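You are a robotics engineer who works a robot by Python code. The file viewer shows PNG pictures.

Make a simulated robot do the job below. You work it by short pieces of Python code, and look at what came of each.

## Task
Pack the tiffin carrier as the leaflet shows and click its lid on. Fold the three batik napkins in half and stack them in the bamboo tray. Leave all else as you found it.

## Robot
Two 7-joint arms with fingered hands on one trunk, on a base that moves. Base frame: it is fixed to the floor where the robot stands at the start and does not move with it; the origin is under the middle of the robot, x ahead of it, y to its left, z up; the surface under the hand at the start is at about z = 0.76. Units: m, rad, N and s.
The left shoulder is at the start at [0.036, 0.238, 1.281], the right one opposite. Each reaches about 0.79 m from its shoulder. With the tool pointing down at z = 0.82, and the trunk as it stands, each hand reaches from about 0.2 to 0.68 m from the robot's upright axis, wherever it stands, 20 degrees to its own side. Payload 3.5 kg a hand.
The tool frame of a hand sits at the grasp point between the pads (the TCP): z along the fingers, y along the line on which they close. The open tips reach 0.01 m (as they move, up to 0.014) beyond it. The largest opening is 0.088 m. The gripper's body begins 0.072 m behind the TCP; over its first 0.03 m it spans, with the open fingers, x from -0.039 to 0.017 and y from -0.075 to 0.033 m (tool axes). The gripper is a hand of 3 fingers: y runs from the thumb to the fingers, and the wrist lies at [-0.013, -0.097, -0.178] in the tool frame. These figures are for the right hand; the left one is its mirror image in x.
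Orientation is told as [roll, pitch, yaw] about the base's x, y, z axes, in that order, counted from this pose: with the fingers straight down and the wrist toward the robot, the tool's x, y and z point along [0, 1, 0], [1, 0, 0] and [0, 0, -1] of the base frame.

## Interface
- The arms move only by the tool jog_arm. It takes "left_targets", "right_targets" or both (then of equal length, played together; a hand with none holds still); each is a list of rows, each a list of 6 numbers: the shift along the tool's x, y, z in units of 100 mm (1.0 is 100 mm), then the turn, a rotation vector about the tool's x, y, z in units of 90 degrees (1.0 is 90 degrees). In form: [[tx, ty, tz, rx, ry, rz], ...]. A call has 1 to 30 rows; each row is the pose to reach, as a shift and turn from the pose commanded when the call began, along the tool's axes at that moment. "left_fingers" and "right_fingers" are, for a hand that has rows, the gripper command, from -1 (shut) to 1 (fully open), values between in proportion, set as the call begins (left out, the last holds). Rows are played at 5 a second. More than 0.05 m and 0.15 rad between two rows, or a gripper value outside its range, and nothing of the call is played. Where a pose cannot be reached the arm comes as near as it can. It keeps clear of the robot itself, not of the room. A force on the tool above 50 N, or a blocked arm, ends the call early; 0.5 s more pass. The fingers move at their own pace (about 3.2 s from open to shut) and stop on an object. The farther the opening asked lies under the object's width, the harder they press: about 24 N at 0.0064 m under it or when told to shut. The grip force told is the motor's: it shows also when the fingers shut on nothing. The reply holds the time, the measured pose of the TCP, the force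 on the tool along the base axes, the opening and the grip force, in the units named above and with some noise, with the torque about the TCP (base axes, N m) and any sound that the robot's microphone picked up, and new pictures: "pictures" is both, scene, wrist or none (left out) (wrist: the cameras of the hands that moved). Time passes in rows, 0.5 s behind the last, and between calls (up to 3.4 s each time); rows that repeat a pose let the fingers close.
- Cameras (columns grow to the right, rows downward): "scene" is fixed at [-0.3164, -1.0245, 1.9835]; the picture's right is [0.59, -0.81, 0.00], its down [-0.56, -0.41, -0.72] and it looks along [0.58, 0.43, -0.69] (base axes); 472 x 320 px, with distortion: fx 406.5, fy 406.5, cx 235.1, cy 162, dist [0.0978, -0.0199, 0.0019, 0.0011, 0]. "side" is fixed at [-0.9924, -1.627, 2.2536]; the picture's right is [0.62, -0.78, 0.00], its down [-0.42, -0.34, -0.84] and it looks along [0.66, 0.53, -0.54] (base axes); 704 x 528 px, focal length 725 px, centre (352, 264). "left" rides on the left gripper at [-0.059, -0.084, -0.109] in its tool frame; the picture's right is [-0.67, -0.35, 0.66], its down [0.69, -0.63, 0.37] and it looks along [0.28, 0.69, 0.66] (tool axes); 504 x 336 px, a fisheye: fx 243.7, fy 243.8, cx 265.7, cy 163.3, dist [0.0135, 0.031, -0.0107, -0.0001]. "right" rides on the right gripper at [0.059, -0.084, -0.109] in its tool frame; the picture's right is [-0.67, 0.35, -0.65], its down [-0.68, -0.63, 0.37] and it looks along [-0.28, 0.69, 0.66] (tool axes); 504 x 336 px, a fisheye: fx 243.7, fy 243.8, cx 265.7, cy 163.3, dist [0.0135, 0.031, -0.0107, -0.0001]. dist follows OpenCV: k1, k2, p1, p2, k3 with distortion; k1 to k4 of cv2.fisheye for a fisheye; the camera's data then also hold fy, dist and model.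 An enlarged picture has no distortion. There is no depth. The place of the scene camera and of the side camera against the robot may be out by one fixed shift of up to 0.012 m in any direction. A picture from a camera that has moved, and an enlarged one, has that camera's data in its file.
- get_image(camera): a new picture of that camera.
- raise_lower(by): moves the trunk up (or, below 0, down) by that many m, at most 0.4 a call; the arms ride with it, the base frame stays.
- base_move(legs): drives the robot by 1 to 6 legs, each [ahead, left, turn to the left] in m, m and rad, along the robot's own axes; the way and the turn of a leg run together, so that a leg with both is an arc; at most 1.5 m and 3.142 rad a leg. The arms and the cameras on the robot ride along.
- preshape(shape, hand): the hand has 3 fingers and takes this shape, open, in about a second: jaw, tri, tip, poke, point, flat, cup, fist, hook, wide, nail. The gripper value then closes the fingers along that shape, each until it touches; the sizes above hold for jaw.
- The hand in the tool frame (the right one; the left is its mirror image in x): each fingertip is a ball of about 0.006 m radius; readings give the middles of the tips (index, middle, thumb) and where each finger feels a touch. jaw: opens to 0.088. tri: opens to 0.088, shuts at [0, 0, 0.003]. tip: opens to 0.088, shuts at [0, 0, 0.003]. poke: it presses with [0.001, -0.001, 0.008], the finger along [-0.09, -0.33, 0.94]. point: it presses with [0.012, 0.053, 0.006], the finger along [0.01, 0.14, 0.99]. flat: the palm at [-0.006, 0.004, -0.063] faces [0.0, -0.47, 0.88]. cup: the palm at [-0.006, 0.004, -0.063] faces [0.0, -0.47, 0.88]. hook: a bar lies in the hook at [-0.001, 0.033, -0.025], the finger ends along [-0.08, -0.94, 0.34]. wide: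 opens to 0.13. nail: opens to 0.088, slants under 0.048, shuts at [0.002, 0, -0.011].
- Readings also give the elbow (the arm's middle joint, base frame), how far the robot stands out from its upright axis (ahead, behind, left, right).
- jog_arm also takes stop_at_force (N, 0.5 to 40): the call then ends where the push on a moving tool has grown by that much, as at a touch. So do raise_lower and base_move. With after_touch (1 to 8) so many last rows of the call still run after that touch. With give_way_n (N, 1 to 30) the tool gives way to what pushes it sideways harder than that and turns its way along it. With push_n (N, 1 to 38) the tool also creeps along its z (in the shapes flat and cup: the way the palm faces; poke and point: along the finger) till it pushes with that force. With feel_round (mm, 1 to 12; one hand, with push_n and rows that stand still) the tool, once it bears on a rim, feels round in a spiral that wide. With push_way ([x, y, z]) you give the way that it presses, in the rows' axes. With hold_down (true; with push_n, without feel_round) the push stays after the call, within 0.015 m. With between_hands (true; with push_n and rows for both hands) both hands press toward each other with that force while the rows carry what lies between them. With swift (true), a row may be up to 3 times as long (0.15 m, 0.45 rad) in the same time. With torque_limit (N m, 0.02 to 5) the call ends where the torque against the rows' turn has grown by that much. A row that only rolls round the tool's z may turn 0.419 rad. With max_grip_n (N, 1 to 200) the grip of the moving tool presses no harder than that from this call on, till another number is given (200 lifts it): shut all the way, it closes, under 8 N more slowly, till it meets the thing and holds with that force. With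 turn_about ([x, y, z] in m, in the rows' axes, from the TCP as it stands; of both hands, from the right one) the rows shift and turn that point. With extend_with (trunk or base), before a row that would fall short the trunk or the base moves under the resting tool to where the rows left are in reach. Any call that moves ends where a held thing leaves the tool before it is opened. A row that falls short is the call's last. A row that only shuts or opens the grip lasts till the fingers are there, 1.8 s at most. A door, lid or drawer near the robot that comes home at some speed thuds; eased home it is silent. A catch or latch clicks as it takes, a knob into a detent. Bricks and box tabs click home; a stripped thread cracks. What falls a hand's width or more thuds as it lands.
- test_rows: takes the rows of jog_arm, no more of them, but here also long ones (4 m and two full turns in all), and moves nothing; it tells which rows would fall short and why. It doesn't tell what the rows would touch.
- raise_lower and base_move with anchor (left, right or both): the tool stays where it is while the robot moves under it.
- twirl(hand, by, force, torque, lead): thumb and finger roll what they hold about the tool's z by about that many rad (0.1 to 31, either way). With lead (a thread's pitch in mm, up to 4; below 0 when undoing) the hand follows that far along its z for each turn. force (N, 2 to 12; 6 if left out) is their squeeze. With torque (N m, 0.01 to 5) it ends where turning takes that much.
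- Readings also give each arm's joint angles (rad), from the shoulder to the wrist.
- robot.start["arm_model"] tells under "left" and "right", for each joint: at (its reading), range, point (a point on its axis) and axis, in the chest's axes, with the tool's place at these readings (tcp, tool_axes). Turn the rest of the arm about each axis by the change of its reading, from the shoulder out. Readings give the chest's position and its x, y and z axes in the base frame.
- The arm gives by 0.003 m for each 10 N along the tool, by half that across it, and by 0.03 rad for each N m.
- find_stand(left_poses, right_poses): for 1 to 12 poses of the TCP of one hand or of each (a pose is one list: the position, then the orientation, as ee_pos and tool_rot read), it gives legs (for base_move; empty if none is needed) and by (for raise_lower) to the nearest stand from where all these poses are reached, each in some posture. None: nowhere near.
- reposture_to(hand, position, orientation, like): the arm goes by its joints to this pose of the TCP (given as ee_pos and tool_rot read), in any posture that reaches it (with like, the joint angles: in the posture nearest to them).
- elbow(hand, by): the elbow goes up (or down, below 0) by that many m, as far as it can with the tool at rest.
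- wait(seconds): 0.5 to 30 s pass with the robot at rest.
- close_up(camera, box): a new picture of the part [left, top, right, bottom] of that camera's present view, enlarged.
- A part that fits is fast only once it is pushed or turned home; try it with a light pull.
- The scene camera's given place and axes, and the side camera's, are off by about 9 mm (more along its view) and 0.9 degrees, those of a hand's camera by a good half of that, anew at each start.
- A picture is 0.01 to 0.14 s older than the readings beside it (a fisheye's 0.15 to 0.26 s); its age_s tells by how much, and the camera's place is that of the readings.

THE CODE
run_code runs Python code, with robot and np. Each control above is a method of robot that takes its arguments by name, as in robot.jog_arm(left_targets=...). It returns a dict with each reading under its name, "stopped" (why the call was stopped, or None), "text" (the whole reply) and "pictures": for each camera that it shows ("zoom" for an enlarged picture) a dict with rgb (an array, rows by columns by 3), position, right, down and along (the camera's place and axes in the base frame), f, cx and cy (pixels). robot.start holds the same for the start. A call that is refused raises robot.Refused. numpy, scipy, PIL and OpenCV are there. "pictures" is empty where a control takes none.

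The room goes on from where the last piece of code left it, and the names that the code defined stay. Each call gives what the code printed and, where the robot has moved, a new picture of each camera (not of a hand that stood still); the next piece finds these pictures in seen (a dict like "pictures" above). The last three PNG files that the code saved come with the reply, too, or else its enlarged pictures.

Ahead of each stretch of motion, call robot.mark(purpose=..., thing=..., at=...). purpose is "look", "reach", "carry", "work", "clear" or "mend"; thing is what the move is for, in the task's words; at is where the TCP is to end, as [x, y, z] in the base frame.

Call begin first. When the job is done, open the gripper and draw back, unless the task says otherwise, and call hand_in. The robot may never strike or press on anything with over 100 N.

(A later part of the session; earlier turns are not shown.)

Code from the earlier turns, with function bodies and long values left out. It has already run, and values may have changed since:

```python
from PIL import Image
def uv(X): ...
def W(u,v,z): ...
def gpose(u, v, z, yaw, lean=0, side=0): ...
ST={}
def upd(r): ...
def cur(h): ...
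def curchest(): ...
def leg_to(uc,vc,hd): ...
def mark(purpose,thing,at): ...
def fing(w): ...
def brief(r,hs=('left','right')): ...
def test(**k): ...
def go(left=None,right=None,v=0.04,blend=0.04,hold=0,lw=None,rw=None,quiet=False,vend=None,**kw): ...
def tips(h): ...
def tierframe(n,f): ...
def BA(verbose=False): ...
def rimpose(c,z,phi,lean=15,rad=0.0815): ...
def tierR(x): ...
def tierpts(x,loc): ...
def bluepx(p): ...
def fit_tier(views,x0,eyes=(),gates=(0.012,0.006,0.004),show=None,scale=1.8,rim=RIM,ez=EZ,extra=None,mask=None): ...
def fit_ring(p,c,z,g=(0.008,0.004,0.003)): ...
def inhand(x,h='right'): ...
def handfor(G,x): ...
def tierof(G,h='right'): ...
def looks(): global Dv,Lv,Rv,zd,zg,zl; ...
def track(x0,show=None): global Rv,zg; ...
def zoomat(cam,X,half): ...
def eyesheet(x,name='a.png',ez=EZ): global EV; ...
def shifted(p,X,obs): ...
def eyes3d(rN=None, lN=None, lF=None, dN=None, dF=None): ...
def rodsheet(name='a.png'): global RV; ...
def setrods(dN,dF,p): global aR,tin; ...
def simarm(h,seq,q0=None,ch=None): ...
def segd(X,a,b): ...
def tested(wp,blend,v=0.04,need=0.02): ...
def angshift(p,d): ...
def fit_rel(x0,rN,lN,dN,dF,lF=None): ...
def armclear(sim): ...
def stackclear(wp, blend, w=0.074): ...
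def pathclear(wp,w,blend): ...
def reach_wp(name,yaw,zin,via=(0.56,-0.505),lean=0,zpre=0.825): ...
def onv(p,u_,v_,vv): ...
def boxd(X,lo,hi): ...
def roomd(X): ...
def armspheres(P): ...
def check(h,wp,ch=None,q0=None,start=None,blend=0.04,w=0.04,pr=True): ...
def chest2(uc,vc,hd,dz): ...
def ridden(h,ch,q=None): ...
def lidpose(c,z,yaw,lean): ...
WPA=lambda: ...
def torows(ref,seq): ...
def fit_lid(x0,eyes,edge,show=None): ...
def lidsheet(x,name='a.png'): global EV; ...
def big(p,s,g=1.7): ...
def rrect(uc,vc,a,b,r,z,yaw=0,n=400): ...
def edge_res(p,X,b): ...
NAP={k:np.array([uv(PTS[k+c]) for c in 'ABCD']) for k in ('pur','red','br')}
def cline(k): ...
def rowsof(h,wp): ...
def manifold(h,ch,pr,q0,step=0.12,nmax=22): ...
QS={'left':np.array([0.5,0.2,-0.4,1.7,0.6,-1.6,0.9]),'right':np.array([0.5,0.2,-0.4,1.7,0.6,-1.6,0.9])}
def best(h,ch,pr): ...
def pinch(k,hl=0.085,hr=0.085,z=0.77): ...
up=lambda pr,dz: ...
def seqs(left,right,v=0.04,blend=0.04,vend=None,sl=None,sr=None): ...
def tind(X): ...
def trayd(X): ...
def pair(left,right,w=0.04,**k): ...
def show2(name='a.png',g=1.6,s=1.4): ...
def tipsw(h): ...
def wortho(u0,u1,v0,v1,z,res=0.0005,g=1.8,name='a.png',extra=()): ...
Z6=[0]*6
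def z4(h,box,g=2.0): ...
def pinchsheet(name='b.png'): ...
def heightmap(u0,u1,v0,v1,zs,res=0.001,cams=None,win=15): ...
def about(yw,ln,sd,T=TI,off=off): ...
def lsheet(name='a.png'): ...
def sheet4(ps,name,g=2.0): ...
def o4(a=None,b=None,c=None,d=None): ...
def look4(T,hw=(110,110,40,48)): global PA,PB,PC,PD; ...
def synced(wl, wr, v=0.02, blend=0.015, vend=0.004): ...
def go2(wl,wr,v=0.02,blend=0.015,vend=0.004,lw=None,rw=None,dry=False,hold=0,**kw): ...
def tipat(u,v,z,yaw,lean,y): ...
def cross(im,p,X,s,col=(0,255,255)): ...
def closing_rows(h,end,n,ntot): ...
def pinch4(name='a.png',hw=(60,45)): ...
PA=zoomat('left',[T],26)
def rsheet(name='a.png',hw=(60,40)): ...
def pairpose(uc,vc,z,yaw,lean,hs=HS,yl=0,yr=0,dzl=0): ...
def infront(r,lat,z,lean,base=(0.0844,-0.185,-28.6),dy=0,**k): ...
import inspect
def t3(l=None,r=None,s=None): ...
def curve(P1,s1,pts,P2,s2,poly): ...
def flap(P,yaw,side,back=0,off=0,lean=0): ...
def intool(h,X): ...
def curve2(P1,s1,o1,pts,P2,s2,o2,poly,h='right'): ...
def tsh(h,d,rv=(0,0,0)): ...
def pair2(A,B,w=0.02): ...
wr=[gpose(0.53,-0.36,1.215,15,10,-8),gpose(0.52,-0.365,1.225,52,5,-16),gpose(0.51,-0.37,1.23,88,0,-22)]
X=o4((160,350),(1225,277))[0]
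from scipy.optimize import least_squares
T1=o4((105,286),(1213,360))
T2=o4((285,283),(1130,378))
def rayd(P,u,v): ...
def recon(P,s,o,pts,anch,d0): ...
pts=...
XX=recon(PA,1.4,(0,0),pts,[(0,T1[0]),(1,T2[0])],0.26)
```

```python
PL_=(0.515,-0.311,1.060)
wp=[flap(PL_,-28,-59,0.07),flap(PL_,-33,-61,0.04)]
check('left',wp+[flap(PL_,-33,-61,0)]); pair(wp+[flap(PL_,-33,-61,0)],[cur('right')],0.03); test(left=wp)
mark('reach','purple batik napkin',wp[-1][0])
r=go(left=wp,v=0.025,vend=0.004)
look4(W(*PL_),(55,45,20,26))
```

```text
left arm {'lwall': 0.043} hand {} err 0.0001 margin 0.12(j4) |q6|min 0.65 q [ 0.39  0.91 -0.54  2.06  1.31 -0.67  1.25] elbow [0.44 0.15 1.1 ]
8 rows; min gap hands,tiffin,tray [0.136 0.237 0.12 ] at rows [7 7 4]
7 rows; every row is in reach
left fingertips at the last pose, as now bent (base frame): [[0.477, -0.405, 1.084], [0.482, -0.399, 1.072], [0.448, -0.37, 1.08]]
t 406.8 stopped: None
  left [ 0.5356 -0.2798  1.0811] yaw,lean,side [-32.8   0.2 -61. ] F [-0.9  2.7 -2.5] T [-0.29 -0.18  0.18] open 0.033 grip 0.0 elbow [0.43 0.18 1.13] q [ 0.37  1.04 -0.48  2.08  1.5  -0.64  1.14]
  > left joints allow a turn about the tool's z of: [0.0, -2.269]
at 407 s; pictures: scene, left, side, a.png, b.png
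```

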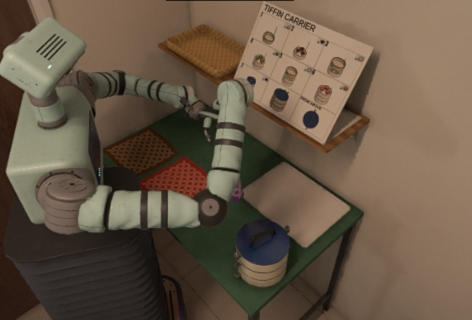

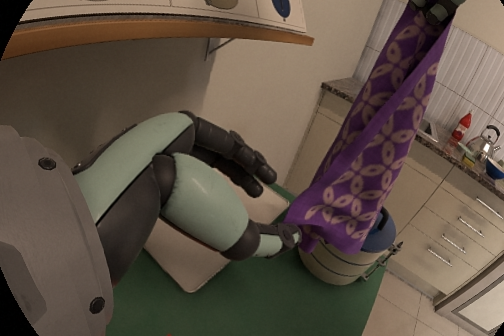

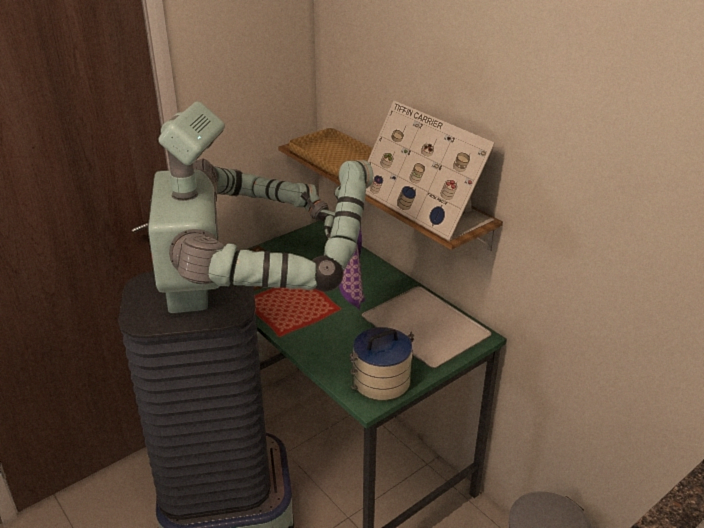

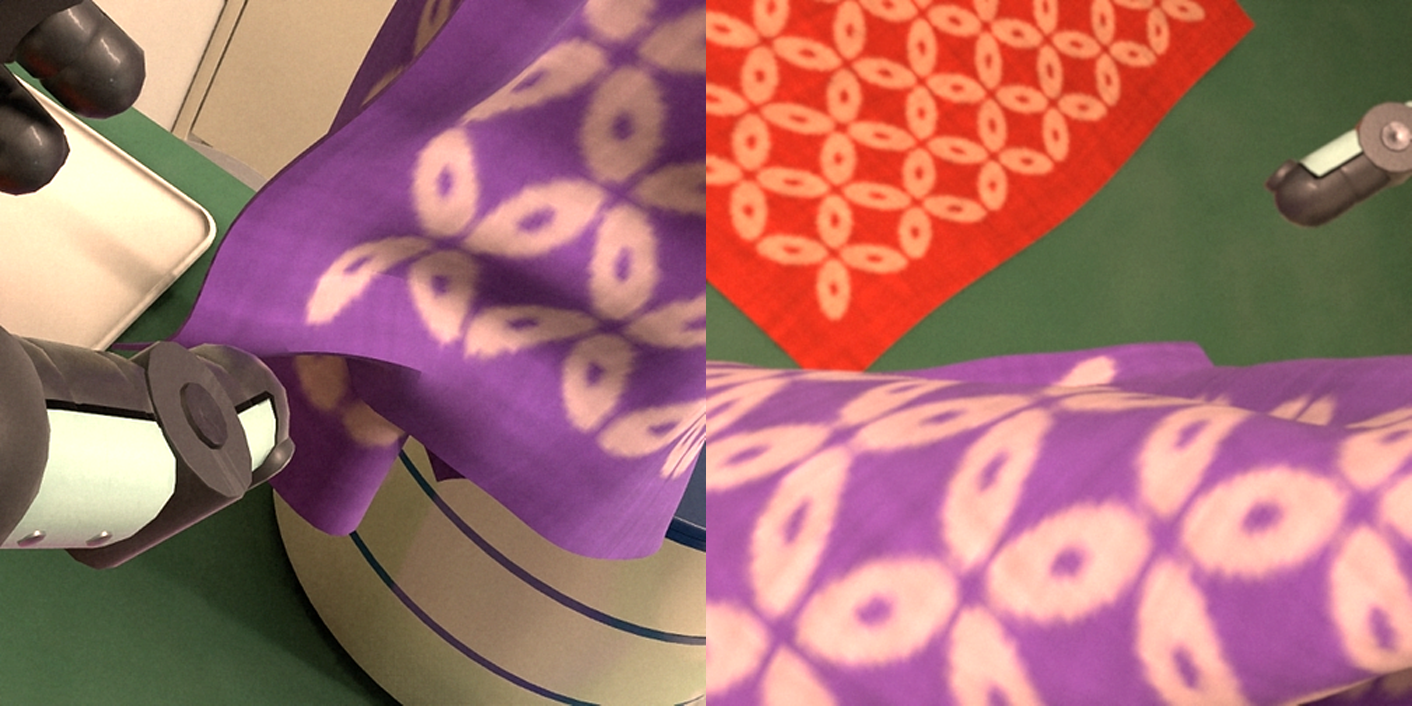

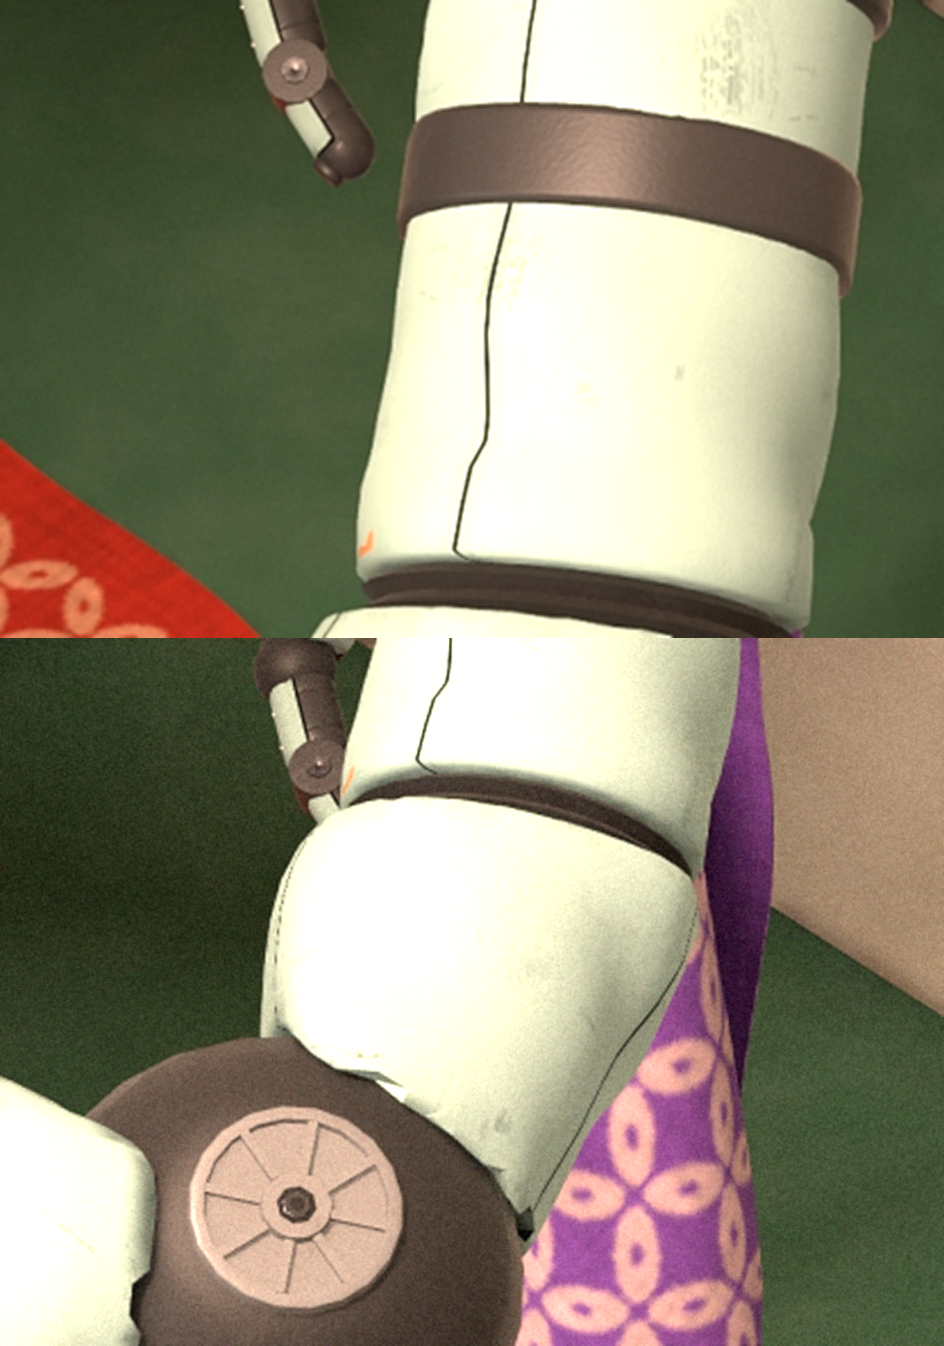

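```python
for n,args in [('tip',((110,346),(1198,343))),('petal end',((312,322),(1112,358))),('hole',((360,270),(1080,385)))]:
    X,e=o4(*args); print(n,X,e,intool('left',X))
for X in XX[:8]: print(intool('left',X))
```

```text
tip [ 0.5328 -0.2894  1.0548] [0.0011, 0.0011] [0.0184 0.0028 0.0211]
petal end [ 0.5175 -0.3089  1.0604] [0.0009, 0.0009] [0.0015 0.0005 0.04  ]
hole [ 0.516  -0.3187  1.0634] [0.0003, 0.0003] [-0.0055  0.0046  0.0465]
[0.0192 0.0023 0.0217]
[ 0.0024 -0.0006  0.041 ]
[-0.0045  0.0069  0.049 ]
[-0.016   0.0032  0.0567]
[-0.0214  0.0055  0.046 ]
[-0.0077  0.0066  0.0664]
[-0.0249  0.0034  0.064 ]
[-0.0339  0.0029  0.0716]
at 407 s; pictures: none, as the robot has not moved
```

```python
e=tsh('left',[-0.001,0.003,0.039])
mark('reach','purple batik napkin',e[0])
r=go(left=[e],v=0.015,vend=0.003)
q1=zoomat('left',[e[0]],55)
mark('work','purple batik napkin',e[0])
r=upd(robot.jog_arm(left_targets=[Z6]*6,left_fingers=-1,max_grip_n=12)); brief(r)
q2=zoomat('left',[e[0]],55); q3=zoomat('right',[e[0]],55)
Image.fromarray(np.hstack([big(q1,1,2.2),big(q2,1,2.2),big(q3,1,2.0)])).save('a.png')
```

```text
t 408.4 stopped: None
  left [ 0.5188 -0.3109  1.0634] yaw,lean,side [-32.7   0.2 -60.9] F [-0.8  2.1 -3.2] T [-0.35 -0.23  0.2 ] open 0.033 grip 0.2 elbow [0.43 0.15 1.1 ] q [ 0.39  0.92 -0.53  2.07  1.31 -0.68  1.26]
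  > left joints allow a turn about the tool's z of: [0.175, -2.269]
t 411.4 stopped: None
  left [ 0.5188 -0.3108  1.0634] yaw,lean,side [-32.7   0.2 -60.9] F [-0.8  2.1 -3.1] T [-0.36 -0.22  0.21] open 0.0 grip 12.6 elbow [0.43 0.15 1.1 ] q [ 0.39  0.92 -0.53  2.07  1.31 -0.68  1.26]
  right [ 0.5101 -0.3703  1.2305] yaw,lean,side [ 87.8   0.2 -21.7] F [ 2.7 -0.2 -0.2] T [0.12 0.4  0.25] open 0.0 grip 11.8 elbow [ 0.25 -0.59  1.25] q [ 1.34  0.46 -0.6   1.56  2.13 -1.79 -0.35]
  > left_mean force: [-0.35, 2.23, -3.13]
  > right_mean force: [2.68, -0.92, -0.12]
  > left joints allow a turn about the tool's z of: [0.175, -2.269]
at 411 s; pictures: scene, left, side, a.png
```

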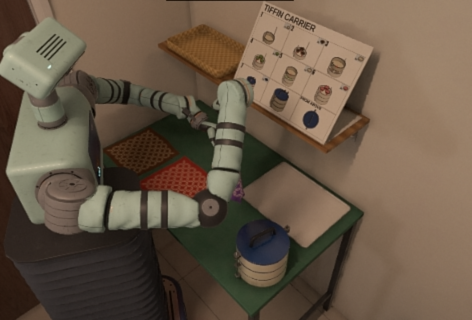

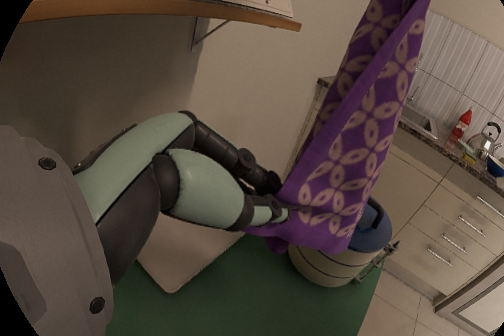

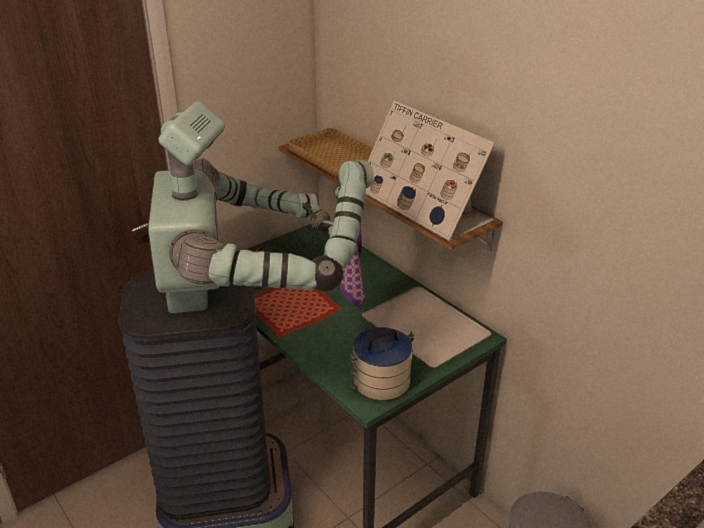

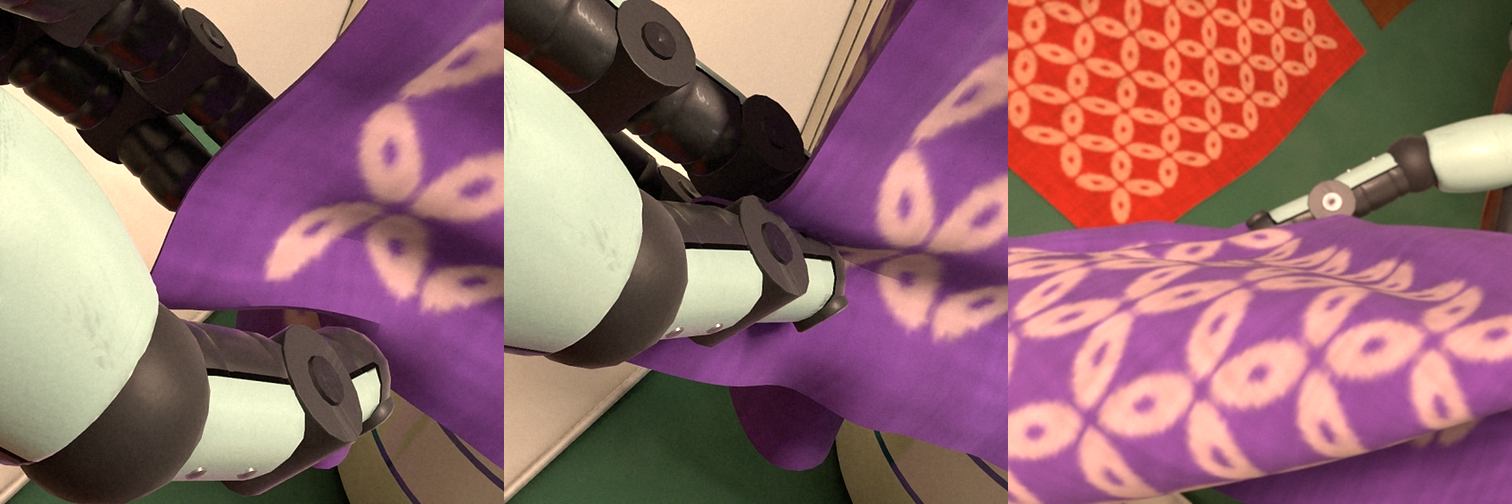

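```python
LAY=[(0.64,1.44,40),(0.70,1.44,40),(0.738,1.405,42),(0.868,1.275,42),(0.80,1.225,22),(0.752,1.18,8)]
for stand in [(0.115,-0.02,0,0),(0.115,-0.02,0,0.04),(0.115,-0.06,5,0.04),(0.115,-0.02,0,0.10)]:
    ch=chest2(*stand); print('stand',stand)
    for k,h in enumerate(('left','right')):
        for u,z,ln in LAY:
            M=manifold(h,ch,pairpose(u,0.06,z,0,ln,hs=0.104)[k],QS[h])
            g=[t for t in M if t[3]>0.1 and t[4]>0.02]
            if g:
                E=np.array([t[2] for t in g]); print('  ',h,u,z,ln,'elbow z %.2f..%.2f v %.2f..%.2f'%(E[:,2].min(),E[:,2].max(),E[:,1].min(),E[:,1].max()),'best margin %.2f'%max(t[3] for t in g),'q4 %.2f'%g[0][1][3])
            else: print('  ',h,u,z,ln,'none',len(M))
```

```text
stand (0.115, -0.02, 0, 0)
   left 0.64 1.44 40 elbow z 1.23..1.25 v 0.07..0.24 best margin 0.47 q4 1.95
   left 0.7 1.44 40 elbow z 1.23..1.27 v 0.06..0.25 best margin 0.75 q4 1.72
   left 0.738 1.405 42 elbow z 1.21..1.24 v 0.07..0.24 best margin 0.72 q4 1.66
   left 0.868 1.275 42 elbow z 1.19..1.28 v 0.07..0.25 best margin 0.74 q4 1.10
   left 0.8 1.225 22 elbow z 1.17..1.21 v 0.08..0.25 best margin 0.69 q4 1.31
   left 0.752 1.18 8 elbow z 1.15..1.18 v 0.09..0.25 best margin 0.69 q4 1.39
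   right 0.64 1.44 40 elbow z 1.23..1.50 v -0.33..-0.10 best margin 0.75 q4 1.78
   right 0.7 1.44 40 elbow z 1.25..1.52 v -0.32..-0.09 best margin 0.98 q4 1.54
   right 0.738 1.405 42 elbow z 1.22..1.50 v -0.31..-0.11 best margin 1.04 q4 1.47
   right 0.868 1.275 42 elbow z 1.23..1.40 v -0.24..-0.11 best margin 0.78 q4 0.81
   right 0.8 1.225 22 elbow z 1.20..1.42 v -0.27..-0.12 best margin 0.92 q4 1.09
   right 0.752 1.18 8 elbow z 1.18..1.41 v -0.28..-0.12 best margin 0.95 q4 1.18
stand (0.115, -0.02, 0, 0.04)
   left 0.64 1.44 40 elbow z 1.23..1.25 v 0.08..0.25 best margin 0.49 q4 2.03
   left 0.7 1.44 40 elbow z 1.24..1.26 v 0.08..0.24 best margin 0.67 q4 1.79
   left 0.738 1.405 42 elbow z 1.21..1.23 v 0.09..0.24 best margin 0.64 q4 1.71
   left 0.868 1.275 42 elbow z 1.21..1.28 v 0.08..0.24 best margin 0.68 q4 1.09
   left 0.8 1.225 22 elbow z 1.18..1.22 v 0.09..0.24 best margin 0.63 q4 1.31
   left 0.752 1.18 8 elbow z 1.17..1.20 v 0.11..0.24 best margin 0.63 q4 1.39
   right 0.64 1.44 40 elbow z 1.24..1.52 v -0.34..-0.11 best margin 0.68 q4 1.85
   right 0.7 1.44 40 elbow z 1.25..1.54 v -0.32..-0.11 best margin 0.91 q4 1.62
   right 0.738 1.405 42 elbow z 1.23..1.53 v -0.32..-0.12 best margin 0.99 q4 1.53
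   right 0.868 1.275 42 elbow z 1.25..1.42 v -0.23..-0.12 best margin 0.76 q4 0.79
   right 0.8 1.225 22 elbow z 1.22..1.45 v -0.27..-0.12 best margin 0.88 q4 1.08
   right 0.752 1.18 8 elbow z 1.20..1.43 v -0.28..-0.13 best margin 0.91 q4 1.17
stand (0.115, -0.06, 5, 0.04)
   left 0.64 1.44 40 elbow z 1.23..1.25 v 0.07..0.23 best margin 0.55 q4 1.96
   left 0.7 1.44 40 elbow z 1.24..1.28 v 0.06..0.24 best margin 0.75 q4 1.72
   left 0.738 1.405 42 elbow z 1.22..1.25 v 0.07..0.24 best margin 0.71 q4 1.63
   left 0.868 1.275 42 elbow z 1.23..1.30 v 0.08..0.24 best margin 0.78 q4 0.93
   left 0.8 1.225 22 elbow z 1.20..1.24 v 0.08..0.24 best margin 0.73 q4 1.19
   left 0.752 1.18 8 elbow z 1.18..1.21 v 0.09..0.24 best margin 0.69 q4 1.27
   right 0.64 1.44 40 elbow z 1.24..1.52 v -0.34..-0.12 best margin 0.69 q4 1.83
   right 0.7 1.44 40 elbow z 1.25..1.54 v -0.33..-0.12 best margin 0.91 q4 1.61
   right 0.738 1.405 42 elbow z 1.23..1.53 v -0.33..-0.13 best margin 0.98 q4 1.53
   right 0.868 1.275 42 elbow z 1.24..1.42 v -0.26..-0.13 best margin 0.80 q4 0.85
   right 0.8 1.225 22 elbow z 1.21..1.45 v -0.29..-0.14 best margin 0.91 q4 1.11
   right 0.752 1.18 8 elbow z 1.20..1.43 v -0.30..-0.14 best margin 0.93 q4 1.20
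stand (0.115, -0.02, 0, 0.1)
   left 0.64 1.44 40 elbow z 1.23..1.25 v 0.09..0.25 best margin 0.39 q4 2.13
   left 0.7 1.44 40 elbow z 1.24..1.26 v 0.10..0.25 best margin 0.62 q4 1.89
   left 0.738 1.405 42 elbow z 1.22..1.25 v 0.10..0.25 best margin 0.64 q4 1.78
   left 0.868 1.275 42 elbow z 1.24..1.29 v 0.09..0.24 best margin 0.66 q4 1.07
   left 0.8 1.225 22 elbow z 1.21..1.24 v 0.11..0.24 best margin 0.62 q4 1.30
   left 0.752 1.18 8 elbow z 1.20..1.23 v 0.11..0.25 best margin 0.63 q4 1.37
   right 0.64 1.44 40 elbow z 1.24..1.56 v -0.34..-0.12 best margin 0.59 q4 1.95
   right 0.7 1.44 40 elbow z 1.26..1.58 v -0.33..-0.13 best margin 0.81 q4 1.72
   right 0.738 1.405 42 elbow z 1.25..1.57 v -0.32..-0.13 best margin 0.92 q4 1.60
   right 0.868 1.275 42 elbow z 1.28..1.44 v -0.23..-0.12 best margin 0.71 q4 0.76
   right 0.8 1.225 22 elbow z 1.25..1.48 v -0.27..-0.13 best margin 0.84 q4 1.07
   right 0.752 1.18 8 elbow z 1.23..1.47 v -0.28..-0.13 best margin 0.87 q4 1.15
at 411 s; pictures: none, as the robot has not moved
```

```python
E1=infront(0.52,0.08,1.30,32,hs=0.096)
print(uv(E1[0][0]),uv(E1[1][0]))
wr=[gpose(0.507,-0.39,1.235,55,5,-14),gpose(0.507,-0.41,1.25,22,13,-7),gpose(0.518,-0.43,1.275,-8,23,-2),E1[1]]
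wl=[gpose(0.535,-0.285,1.10,-31,5,-50),gpose(0.56,-0.268,1.16,-30,13,-34),gpose(0.595,-0.27,1.235,-29,23,-15),E1[0]]
A,B=go2(wl,wr,v=0.028,vend=0.004,dry=True); pair2(A,B,0.0); print(np.round([np.linalg.norm(a[0]-b[0]) for a,b in zip(A,B)],3))
ql=check('left',wl)[0]; qr=check('right',wr)[0]
for t in manifold('left',curchest(),E1[0],ql)[::2]: print(t[0],t[1].round(2),t[2].round(2),round(t[3],2),round(t[4],3))
```

```text
[ 0.6252 -0.2794  1.3   ] [ 0.5333 -0.448   1.3   ]
27 rows; span 0.172 0.192
every row is in reach
hand gap [0.143 0.144 0.143 0.142 0.141 0.141 0.142 0.142 0.141 0.141 0.142 0.143 0.145 0.146 0.147 0.147 0.137 0.123 0.109 0.093 0.077 0.064 0.053 0.045 0.039 0.036 0.034]
[0.177 0.176 0.174 0.173 0.173 0.173 0.173 0.173 0.172 0.172 0.172 0.173 0.175 0.176 0.176 0.176 0.177 0.179 0.181 0.183 0.184 0.186 0.188 0.19  0.191 0.192 0.192]
left arm {} hand {'board': 0.033} err 0.0 margin 0.23(j4) |q6|min 0.70 q [ 1.25  1.08 -0.68  2.18  1.23 -1.87  1.76] elbow [0.53 0.08 1.29]
right arm {} hand {} err 0.0 margin 0.51(j4) |q6|min 1.59 q [ 1.5   0.6  -0.9   1.95  1.24 -2.2   2.06] elbow [ 0.24 -0.61  1.3 ]
-21 [ 2.61  1.11 -2.41  2.18  0.98 -0.98  2.28] [0.42 0.06 1.54] 0.16 0.164
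-19 [ 2.5   1.19 -2.26  2.18  1.03 -1.07  2.2 ] [0.44 0.08 1.52] 0.3 0.164
-17 [ 2.38  1.25 -2.1   2.19  1.07 -1.16  2.13] [0.45 0.09 1.5 ] 0.32 0.164
-15 [ 2.25  1.29 -1.94  2.19  1.11 -1.24  2.08] [0.47 0.09 1.47] 0.32 0.164
-13 [ 2.11  1.31 -1.77  2.2   1.14 -1.32  2.03] [0.48 0.1  1.45] 0.32 0.164
-11 [ 1.97  1.32 -1.59  2.2   1.16 -1.39  1.99] [0.49 0.1  1.43] 0.32 0.164
-9 [ 1.82  1.31 -1.42  2.2   1.18 -1.47  1.95] [0.5  0.1  1.41] 0.32 0.163
-7 [ 1.68  1.29 -1.25  2.19  1.2  -1.54  1.91] [0.51 0.1  1.39] 0.32 0.161
-5 [ 1.55  1.26 -1.08  2.19  1.22 -1.63  1.87] [0.52 0.1  1.36] 0.32 0.16
-3 [ 1.42  1.2  -0.91  2.19  1.23 -1.72  1.83] [0.52 0.09 1.34] 0.33 0.158
-1 [ 1.3   1.12 -0.75  2.18  1.23 -1.82  1.78] [0.53 0.08 1.31] 0.33 0.149
1 [ 1.2   1.03 -0.61  2.17  1.23 -1.93  1.73] [0.53 0.07 1.27] 0.34 0.125
3 [ 1.11  0.91 -0.47  2.17  1.22 -2.04  1.67] [0.53 0.05 1.24] 0.34 0.107
5 [ 1.05  0.77 -0.35  2.17  1.19 -2.15  1.59] [0.53 0.02 1.21] 0.35 0.1
7 [ 1.    0.62 -0.24  2.16  1.15 -2.26  1.5 ] [ 0.52 -0.01  1.17] 0.35 0.105
9 [ 0.97  0.46 -0.14  2.16  1.08 -2.33  1.39] [ 0.5  -0.04  1.15] 0.35 0.119
11 [ 0.96  0.32 -0.05  2.16  0.99 -2.38  1.26] [ 0.49 -0.08  1.13] 0.35 0.138
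13 [ 0.96  0.18  0.03  2.16  0.88 -2.39  1.11] [ 0.47 -0.11  1.12] 0.35 0.158
15 [ 0.97  0.05  0.11  2.16  0.77 -2.37  0.97] [ 0.44 -0.14  1.12] 0.35 0.164
17 [ 0.98 -0.06  0.18  2.16  0.65 -2.33  0.81] [ 0.42 -0.16  1.12] 0.34 0.164
19 [ 1.01 -0.17  0.26  2.16  0.53 -2.28  0.66] [ 0.4  -0.19  1.12] 0.23 0.164
21 [ 1.04 -0.27  0.34  2.16  0.41 -2.22  0.52] [ 0.38 -0.21  1.13] 0.13 0.164
at 411 s; pictures: scene, side
```

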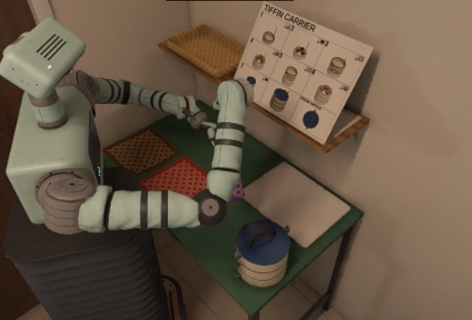

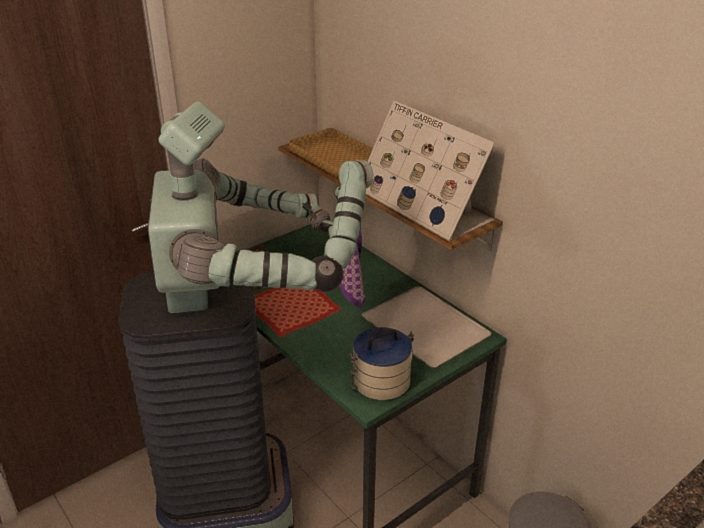

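```python
E1=infront(0.505,0.08,1.30,32,hs=0.096)
wr=[gpose(0.505,-0.39,1.235,55,5,-14),gpose(0.503,-0.408,1.25,22,13,-7),gpose(0.508,-0.425,1.275,-8,23,-2),E1[1]]
wl=[gpose(0.533,-0.285,1.10,-31,5,-50),gpose(0.556,-0.266,1.16,-30,13,-34),gpose(0.585,-0.265,1.235,-29,23,-15),E1[0]]
A,B=go2(wl,wr,v=0.028,vend=0.004,dry=True)
mark('carry','purple batik napkin',E1[0][0])
r=go2(wl,wr,v=0.028,vend=0.004)
look4(W(0.565,-0.36,1.19),(130,130,40,55))
```

```text
27 rows; span 0.172 0.192
every row is in reach
t 417.2 stopped: None
  left [ 0.6128 -0.2716  1.2995] yaw,lean,side [-28.5  31.8  -0.6] F [-0.3  0.   0.6] T [-0.13  0.09 -0.2 ] open 0.0 grip 11.9 elbow [0.53 0.09 1.3 ] q [ 1.25  1.13 -0.67  2.24  1.28 -1.89  1.8 ]
  right [ 0.52   -0.4405  1.2997] yaw,lean,side [-28.2  32.4  -0.2] F [ 0.5  0.7 -0.9] T [-0.27  0.19 -0.1 ] open 0.0 grip 11.6 elbow [ 0.23 -0.61  1.31] q [ 1.54  0.62 -0.92  2.    1.31 -2.27  2.15]
  > left joints allow a turn about the tool's z of: [2.793, -0.698]
  > right joints allow a turn about the tool's z of: [0.349, -3.142]
at 419 s; pictures: scene, right, left, side, a.png, b.png
```

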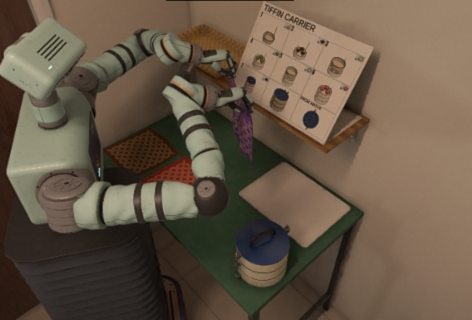

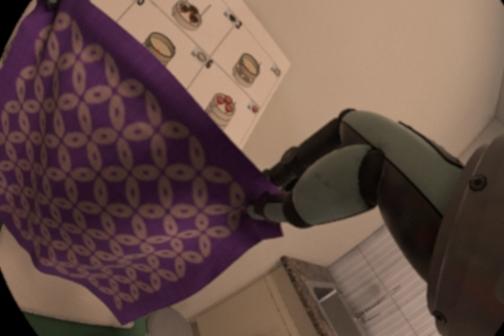

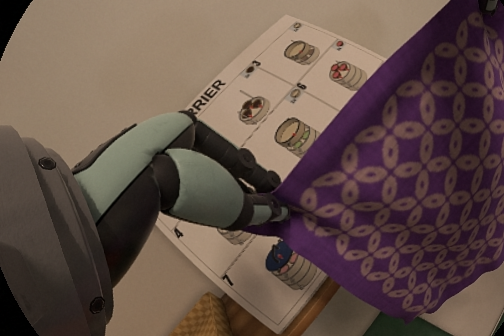

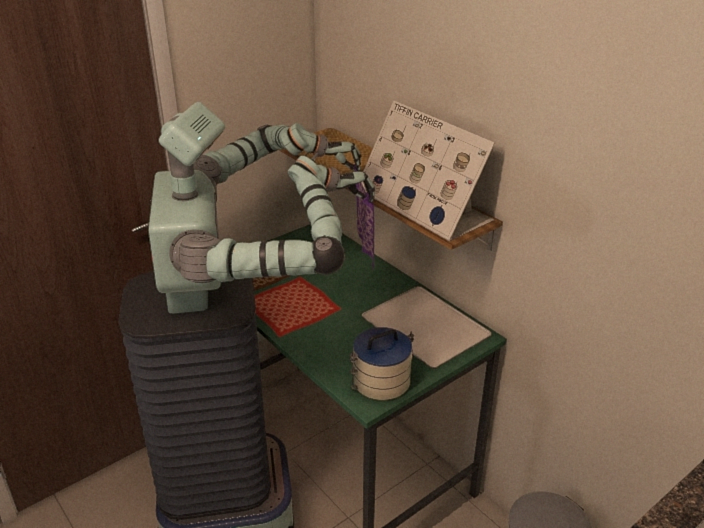

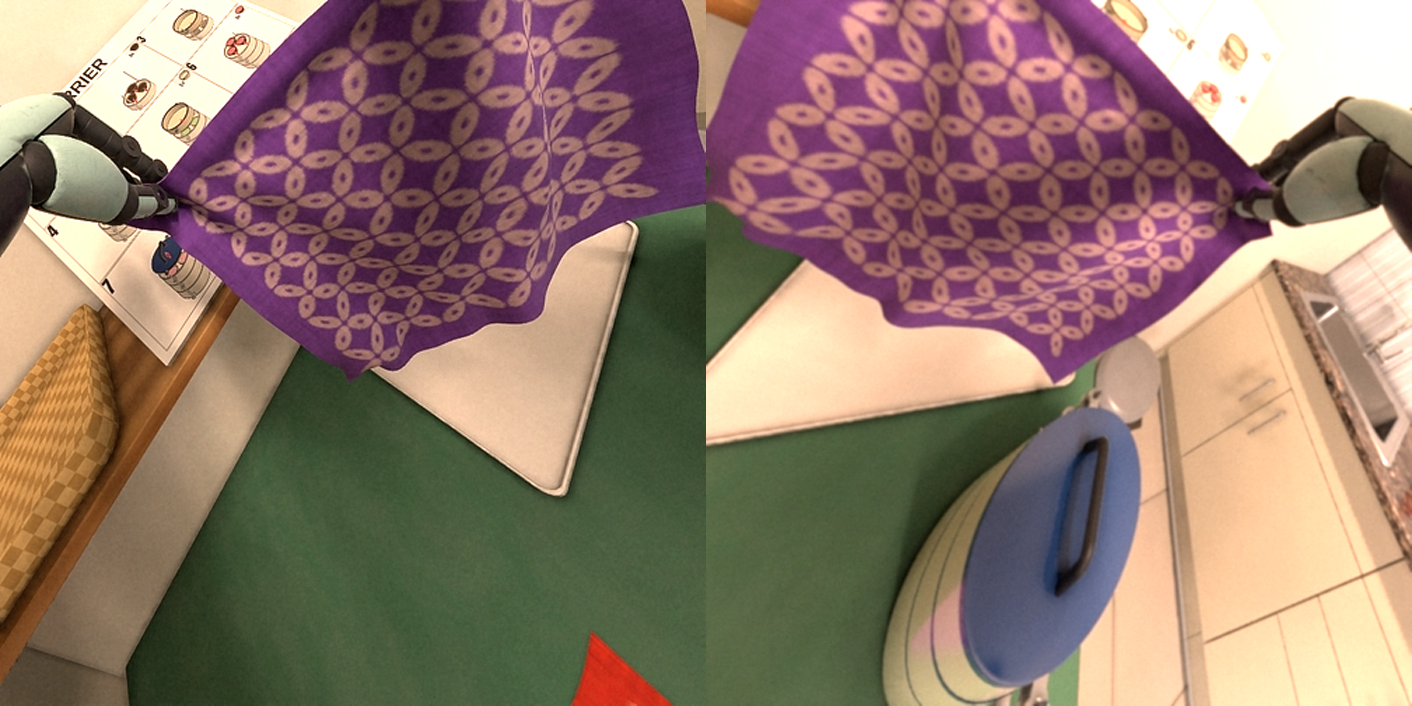

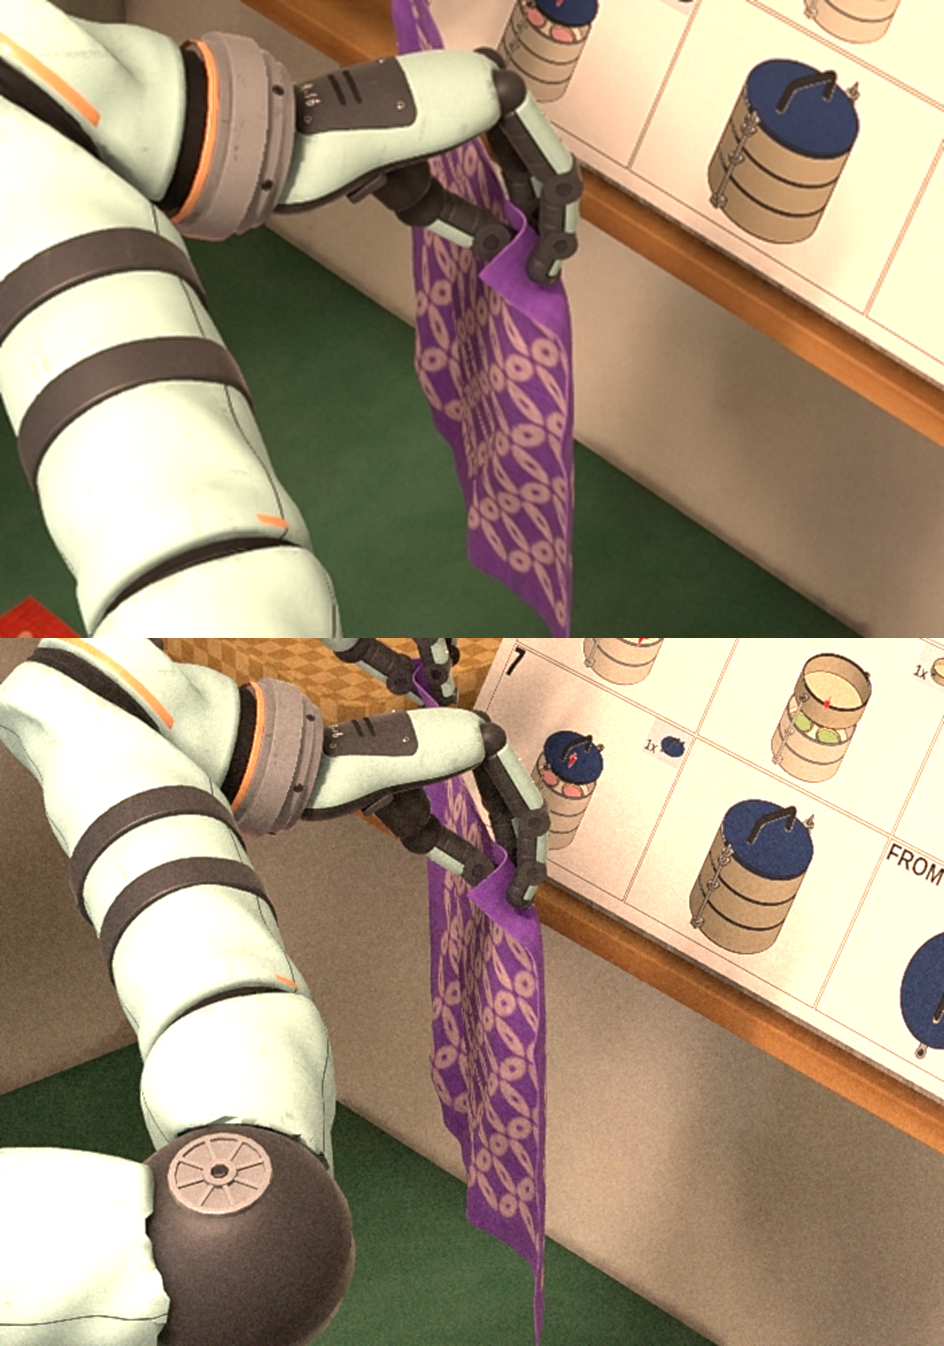

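```python
HS=0.099
E2=infront(0.525,0.08,1.44,40,hs=HS)
CH=chest2(0.115,-0.02,0,0)
lay=[pairpose(u,0.06,z,0,ln,hs=HS) for u,z,ln in LAY[1:]]
M=manifold('left',curchest(),cur('left'),np.array(ST['left_joint angles']))
for t in M:
    if t[0] in (7,9,11,13,15):
        print('--',t[0],t[2].round(3),t[1].round(2))
        q=check('left',[E2[0]],q0=t[1])[0]
        check('left',[p[0] for p in lay],ch=CH,q0=q,start=ridden('left',CH,q))
q=check('right',[E2[1]])[0]; check('right',[p[1] for p in lay],ch=CH,q0=q,start=ridden('right',CH,q))
print(uv(ridden('right',CH,q)[0]))
```

```text
-- 7 [ 0.521 -0.     1.179] [ 1.    0.66 -0.24  2.22  1.23 -2.31  1.58]
left arm {} hand {'board': 0.028} err 0.0001 margin 0.31(j4) |q6|min 2.30 q [ 1.34  0.67 -0.19  1.97  1.26 -2.3   1.46] elbow [ 0.54 -0.04  1.27]
left arm {'lwall': -0.056} hand {'bwall': 0.027, 'shelf': 0.004} err 0.0001 margin 0.56(j4) |q6|min 1.09 q [ 1.13  0.54 -0.39  1.39  1.09 -1.83  1.12] elbow [0.43 0.31 1.19]
-- 9 [ 0.507 -0.035  1.152] [ 0.97  0.5  -0.15  2.21  1.17 -2.4   1.48]
left arm {} hand {'board': 0.028} err 0.0001 margin 0.31(j4) |q6|min 2.38 q [ 1.32  0.54 -0.09  1.97  1.19 -2.38  1.39] elbow [ 0.53 -0.07  1.26]
left arm {'lwall': -0.037} hand {'bwall': 0.027, 'shelf': 0.004} err 0.0 margin 0.53(j6) |q6|min 1.10 q [ 1.1   0.47 -0.3   1.39  1.03 -1.88  1.08] elbow [0.43 0.29 1.18]
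-- 11 [ 0.489 -0.07   1.133] [ 0.96  0.34 -0.06  2.21  1.09 -2.46  1.36]
left arm {} hand {'board': 0.028} err 0.0001 margin 0.31(j4) |q6|min 2.44 q [ 1.32  0.41  0.    1.97  1.11 -2.44  1.29] elbow [ 0.52 -0.1   1.24]
left arm {'lwall': -0.024} hand {'bwall': 0.027, 'shelf': 0.004} err 0.0 margin 0.47(j6) |q6|min 1.11 q [ 1.09  0.41 -0.22  1.39  0.97 -1.92  1.04] elbow [0.43 0.28 1.17]
-- 13 [ 0.469 -0.103  1.121] [ 0.96  0.2   0.02  2.21  0.99 -2.49  1.22]
left arm {} hand {'board': 0.028} err 0.0001 margin 0.31(j4) |q6|min 2.47 q [ 1.32  0.29  0.09  1.97  1.01 -2.47  1.18] elbow [ 0.5  -0.13  1.23]
left arm {'lwall': -0.011} hand {'bwall': 0.027, 'shelf': 0.004} err 0.0 margin 0.45(j6) |q6|min 1.12 q [ 1.08  0.34 -0.13  1.39  0.91 -1.95  0.98] elbow [0.42 0.26 1.16]
-- 15 [ 0.449 -0.132  1.116] [ 0.96  0.08  0.09  2.21  0.87 -2.48  1.07]
left arm {} hand {'board': 0.028} err 0.0001 margin 0.31(j4) |q6|min 2.47 q [ 1.34  0.18  0.17  1.97  0.89 -2.47  1.05] elbow [ 0.49 -0.16  1.23]
left arm {'lwall': 0.004} hand {'bwall': 0.027, 'shelf': 0.004} err 0.0 margin 0.44(j6) |q6|min 1.12 q [ 1.07  0.27 -0.04  1.39  0.83 -1.97  0.92] elbow [0.42 0.24 1.16]
right arm {} hand {} err 0.0002 margin 0.52(j4) |q6|min 2.16 q [ 1.75  0.63 -0.79  1.78  1.29 -2.16  1.89] elbow [ 0.24 -0.59  1.38]
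right arm {'board': 0.053} hand {'bwall': 0.027, 'shelf': 0.004} err 0.0001 margin 0.73(j6) |q6|min 1.08 q [ 1.49  0.42 -0.95  1.16  1.22 -1.63  1.46] elbow [ 0.45 -0.27  1.28]
[ 0.6323 -0.0376  1.4403]
at 419 s; pictures: none, as the robot has not moved
```

```python
for vc in (-0.05,-0.07,-0.09):
    CH=chest2(0.115,vc,0,0); E2=infront(0.52,0.08,1.44,40,hs=HS); print('=== vc',vc)
    for t in M:
        if t[0] in (11,15):
            q=check('left',[E2[0]],q0=t[1],pr=False)[0]
            check('left',[p[0] for p in lay],ch=CH,q0=q,start=ridden('left',CH,q))
    q=check('right',[E2[1]],pr=False)[0]; check('right',[p[1] for p in lay],ch=CH,q0=q,start=ridden('right',CH,q))
    for k in ('red','brown'):
        try:
            pl,pr_=pinch(k,0.078 if k=='brown' else 0.088,0.092 if k=='brown' else 0.088,0.77)
            print(k,best('left',CH,pl)[0],best('right',CH,pr_)[0])
        except Exception as e: print(e)
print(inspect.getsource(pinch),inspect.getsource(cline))
```

```text
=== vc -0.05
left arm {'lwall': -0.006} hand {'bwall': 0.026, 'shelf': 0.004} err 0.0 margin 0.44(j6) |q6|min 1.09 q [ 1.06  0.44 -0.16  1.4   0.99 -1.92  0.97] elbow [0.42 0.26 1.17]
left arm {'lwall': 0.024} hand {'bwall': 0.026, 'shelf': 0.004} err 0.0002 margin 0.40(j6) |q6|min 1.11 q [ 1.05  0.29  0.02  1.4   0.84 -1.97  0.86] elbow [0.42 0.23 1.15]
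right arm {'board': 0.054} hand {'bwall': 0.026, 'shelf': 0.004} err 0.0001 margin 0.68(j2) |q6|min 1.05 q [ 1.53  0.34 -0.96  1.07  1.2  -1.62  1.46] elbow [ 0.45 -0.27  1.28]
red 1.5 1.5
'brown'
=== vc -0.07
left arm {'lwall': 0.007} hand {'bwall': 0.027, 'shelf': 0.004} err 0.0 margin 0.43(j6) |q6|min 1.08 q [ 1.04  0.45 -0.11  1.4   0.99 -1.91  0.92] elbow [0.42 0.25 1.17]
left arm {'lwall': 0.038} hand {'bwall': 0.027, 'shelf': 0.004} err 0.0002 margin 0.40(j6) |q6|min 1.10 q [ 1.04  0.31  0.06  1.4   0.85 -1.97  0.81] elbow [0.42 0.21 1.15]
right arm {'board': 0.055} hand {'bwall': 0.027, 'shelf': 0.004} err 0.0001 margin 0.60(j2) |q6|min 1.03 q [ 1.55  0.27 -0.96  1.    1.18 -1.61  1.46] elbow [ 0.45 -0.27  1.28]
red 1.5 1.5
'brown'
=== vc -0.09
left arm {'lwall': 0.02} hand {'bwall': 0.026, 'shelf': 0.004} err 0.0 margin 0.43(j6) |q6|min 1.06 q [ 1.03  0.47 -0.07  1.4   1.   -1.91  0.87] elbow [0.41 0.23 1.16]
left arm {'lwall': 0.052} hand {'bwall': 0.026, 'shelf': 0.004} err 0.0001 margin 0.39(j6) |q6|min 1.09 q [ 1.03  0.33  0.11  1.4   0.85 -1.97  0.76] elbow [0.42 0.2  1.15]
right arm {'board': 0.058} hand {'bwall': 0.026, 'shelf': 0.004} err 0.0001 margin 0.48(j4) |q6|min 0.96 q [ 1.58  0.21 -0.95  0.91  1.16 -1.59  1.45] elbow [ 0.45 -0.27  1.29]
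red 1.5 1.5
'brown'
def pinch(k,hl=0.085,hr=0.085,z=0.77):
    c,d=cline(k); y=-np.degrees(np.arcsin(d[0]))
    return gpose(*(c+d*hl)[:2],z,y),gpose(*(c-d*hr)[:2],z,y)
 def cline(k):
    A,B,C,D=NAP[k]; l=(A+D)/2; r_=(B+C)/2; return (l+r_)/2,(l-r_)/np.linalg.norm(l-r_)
at 419 s; pictures: none, as the robot has not moved
```

```python
print(NAP.keys())
kb=[k for k in NAP if k not in('red','purple')]; print(kb)
for vc in (-0.05,-0.07,-0.09):
    CH=chest2(0.115,vc,0,0)
    pl,pr_=gpose(0.463,0.257,0.77,0),gpose(0.463,0.087,0.77,0)
    bl,br=best('left',CH,pl),best('right',CH,pr_); print(vc,bl[0],bl[1] and bl[1][2].round(2),br[0],br[1] and br[1][1].round(2))
mark('carry','purple batik napkin',cur('left')[0])
r=upd(robot.elbow(hand='left',by=-0.19)); brief(r); print(r['text'][:300])
```

```text
dict_keys(['pur', 'red', 'br'])
['pur', 'br']
-0.05 0.44 [0.08 0.24 0.98] 0.99 [ 0.83 -0.15 -1.56  1.05  0.57 -1.51  2.18]
-0.07 0.44 [0.08 0.25 0.98] 0.66 [ 0.83 -0.24 -1.54  0.93  0.55 -1.47  2.14]
-0.09 0.44 [0.08 0.26 0.99] -1 None
t 420.8 stopped: None
  left [ 0.612  -0.2726  1.2992] yaw,lean,side [-28.9  31.8  -0.3] F [-0.6 -0.4 -0.6] T [ 0.   -0.16 -0.03] open 0.0 grip 12.2 elbow [ 0.46 -0.11  1.12] q [ 0.96  0.18  0.05  2.22  0.98 -2.5   1.19]
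  right [ 0.5192 -0.4422  1.2994] yaw,lean,side [-28.2  32.4  -0.1] F [2.  2.  0.4] T [-0.12  0.38 -0.07] open 0.0 grip 11.7 elbow [ 0.23 -0.61  1.31] q [ 1.54  0.62 -0.92  2.    1.31 -2.27  2.15]
time: 420.8
left_ee_pos: [0.5419, -0.3939, 1.2992]
left_tool_rot: [-0.005, -0.555, -0.714]
left_contact_force: [-0.7, -0.3, -0.6]
left_wrist_torque: [-0.03, -0.16, -0.03]
left_opening: 0.0
left_grasp_force: 12.2
left_shape: jaw
left_fingertips: [[-0.0083, 0.002, 0.0034], [0.0095, -0.0013, 0.003], [0
at 421 s; pictures: scene, side
```

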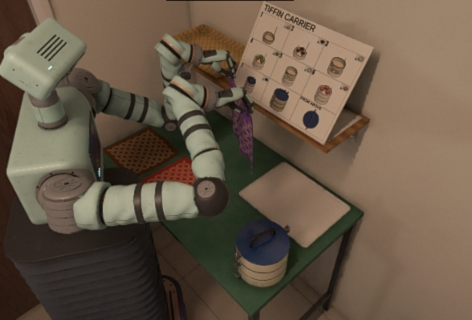

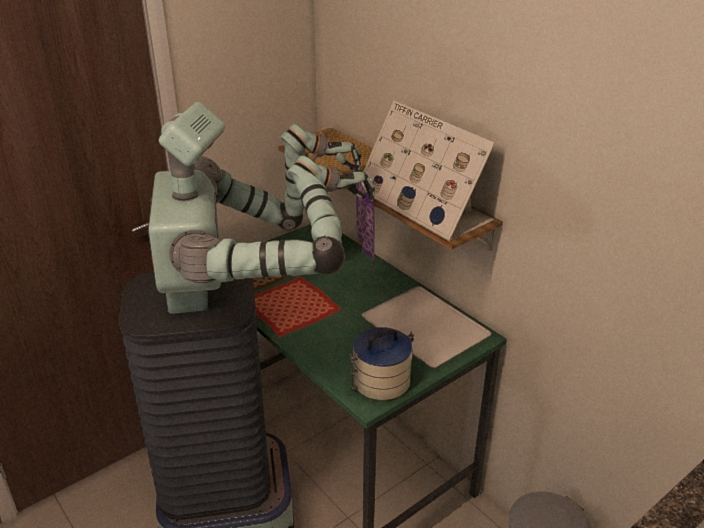

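```python
CH=chest2(0.115,-0.07,0,0); E2=infront(0.51,0.105,1.445,40,hs=HS)
q=check('left',[E2[0]])[0]; check('left',[p[0] for p in lay],ch=CH,q0=q,start=ridden('left',CH,q))
go2([E2[0]],[E2[1]],v=0.025,dry=True)
mark('carry','purple batik napkin',E2[0][0])
r=go2([E2[0]],[E2[1]],v=0.025,vend=0.004)
q=np.array(ST['left_joint angles']); check('left',[p[0] for p in lay],ch=CH,q0=q,start=ridden('left',CH,q))
print(leg_to(0.115,-0.07,0), ST['stands out'])
```

```text
left arm {} hand {'board': 0.03} err 0.0002 margin 0.25(j6) |q6|min 2.50 q [ 1.33  0.26  0.21  2.02  1.08 -2.6   1.16] elbow [ 0.5  -0.14  1.23]
left arm {'lwall': 0.027} hand {'bwall': 0.027, 'shelf': 0.004} err 0.0 margin 0.33(j6) |q6|min 1.09 q [ 1.04  0.36  0.    1.4   0.9  -1.96  0.85] elbow [0.42 0.23 1.16]
10 rows; span 0.194 0.198
every row is in reach
t 427.7 stopped: None
  left [ 0.6298 -0.2495  1.4458] yaw,lean,side [-28.3  40.    0.1] F [-1.1 -3.  -0.8] T [ 0.02 -0.17  0.  ] open 0.0 grip 11.9 elbow [ 0.5  -0.13  1.24] q [ 1.33  0.29  0.19  2.02  1.13 -2.62  1.21]
  right [ 0.5364 -0.4225  1.4457] yaw,lean,side [-29.1  39.8   0.5] F [ 3.7  2.4 -1.2] T [-0.09  0.23 -0.07] open 0.0 grip 11.7 elbow [ 0.25 -0.57  1.39] q [ 1.81  0.55 -0.81  1.74  1.35 -2.26  1.99]
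  > left joints allow a turn about the tool's z of: [2.269, -1.047]
  > right joints allow a turn about the tool's z of: [0.524, -2.793]
left arm {'lwall': 0.022} hand {'bwall': 0.027, 'shelf': 0.004} err 0.0 margin 0.31(j6) |q6|min 1.09 q [ 1.04  0.39 -0.03  1.4   0.92 -1.95  0.87] elbow [0.42 0.23 1.16]
[0.00130789292860115, 0.12053870261052069, 0.4975604897606804] [0.52, 0.26, 0.31, 0.32]
at 428 s; pictures: scene, right, left, side
```

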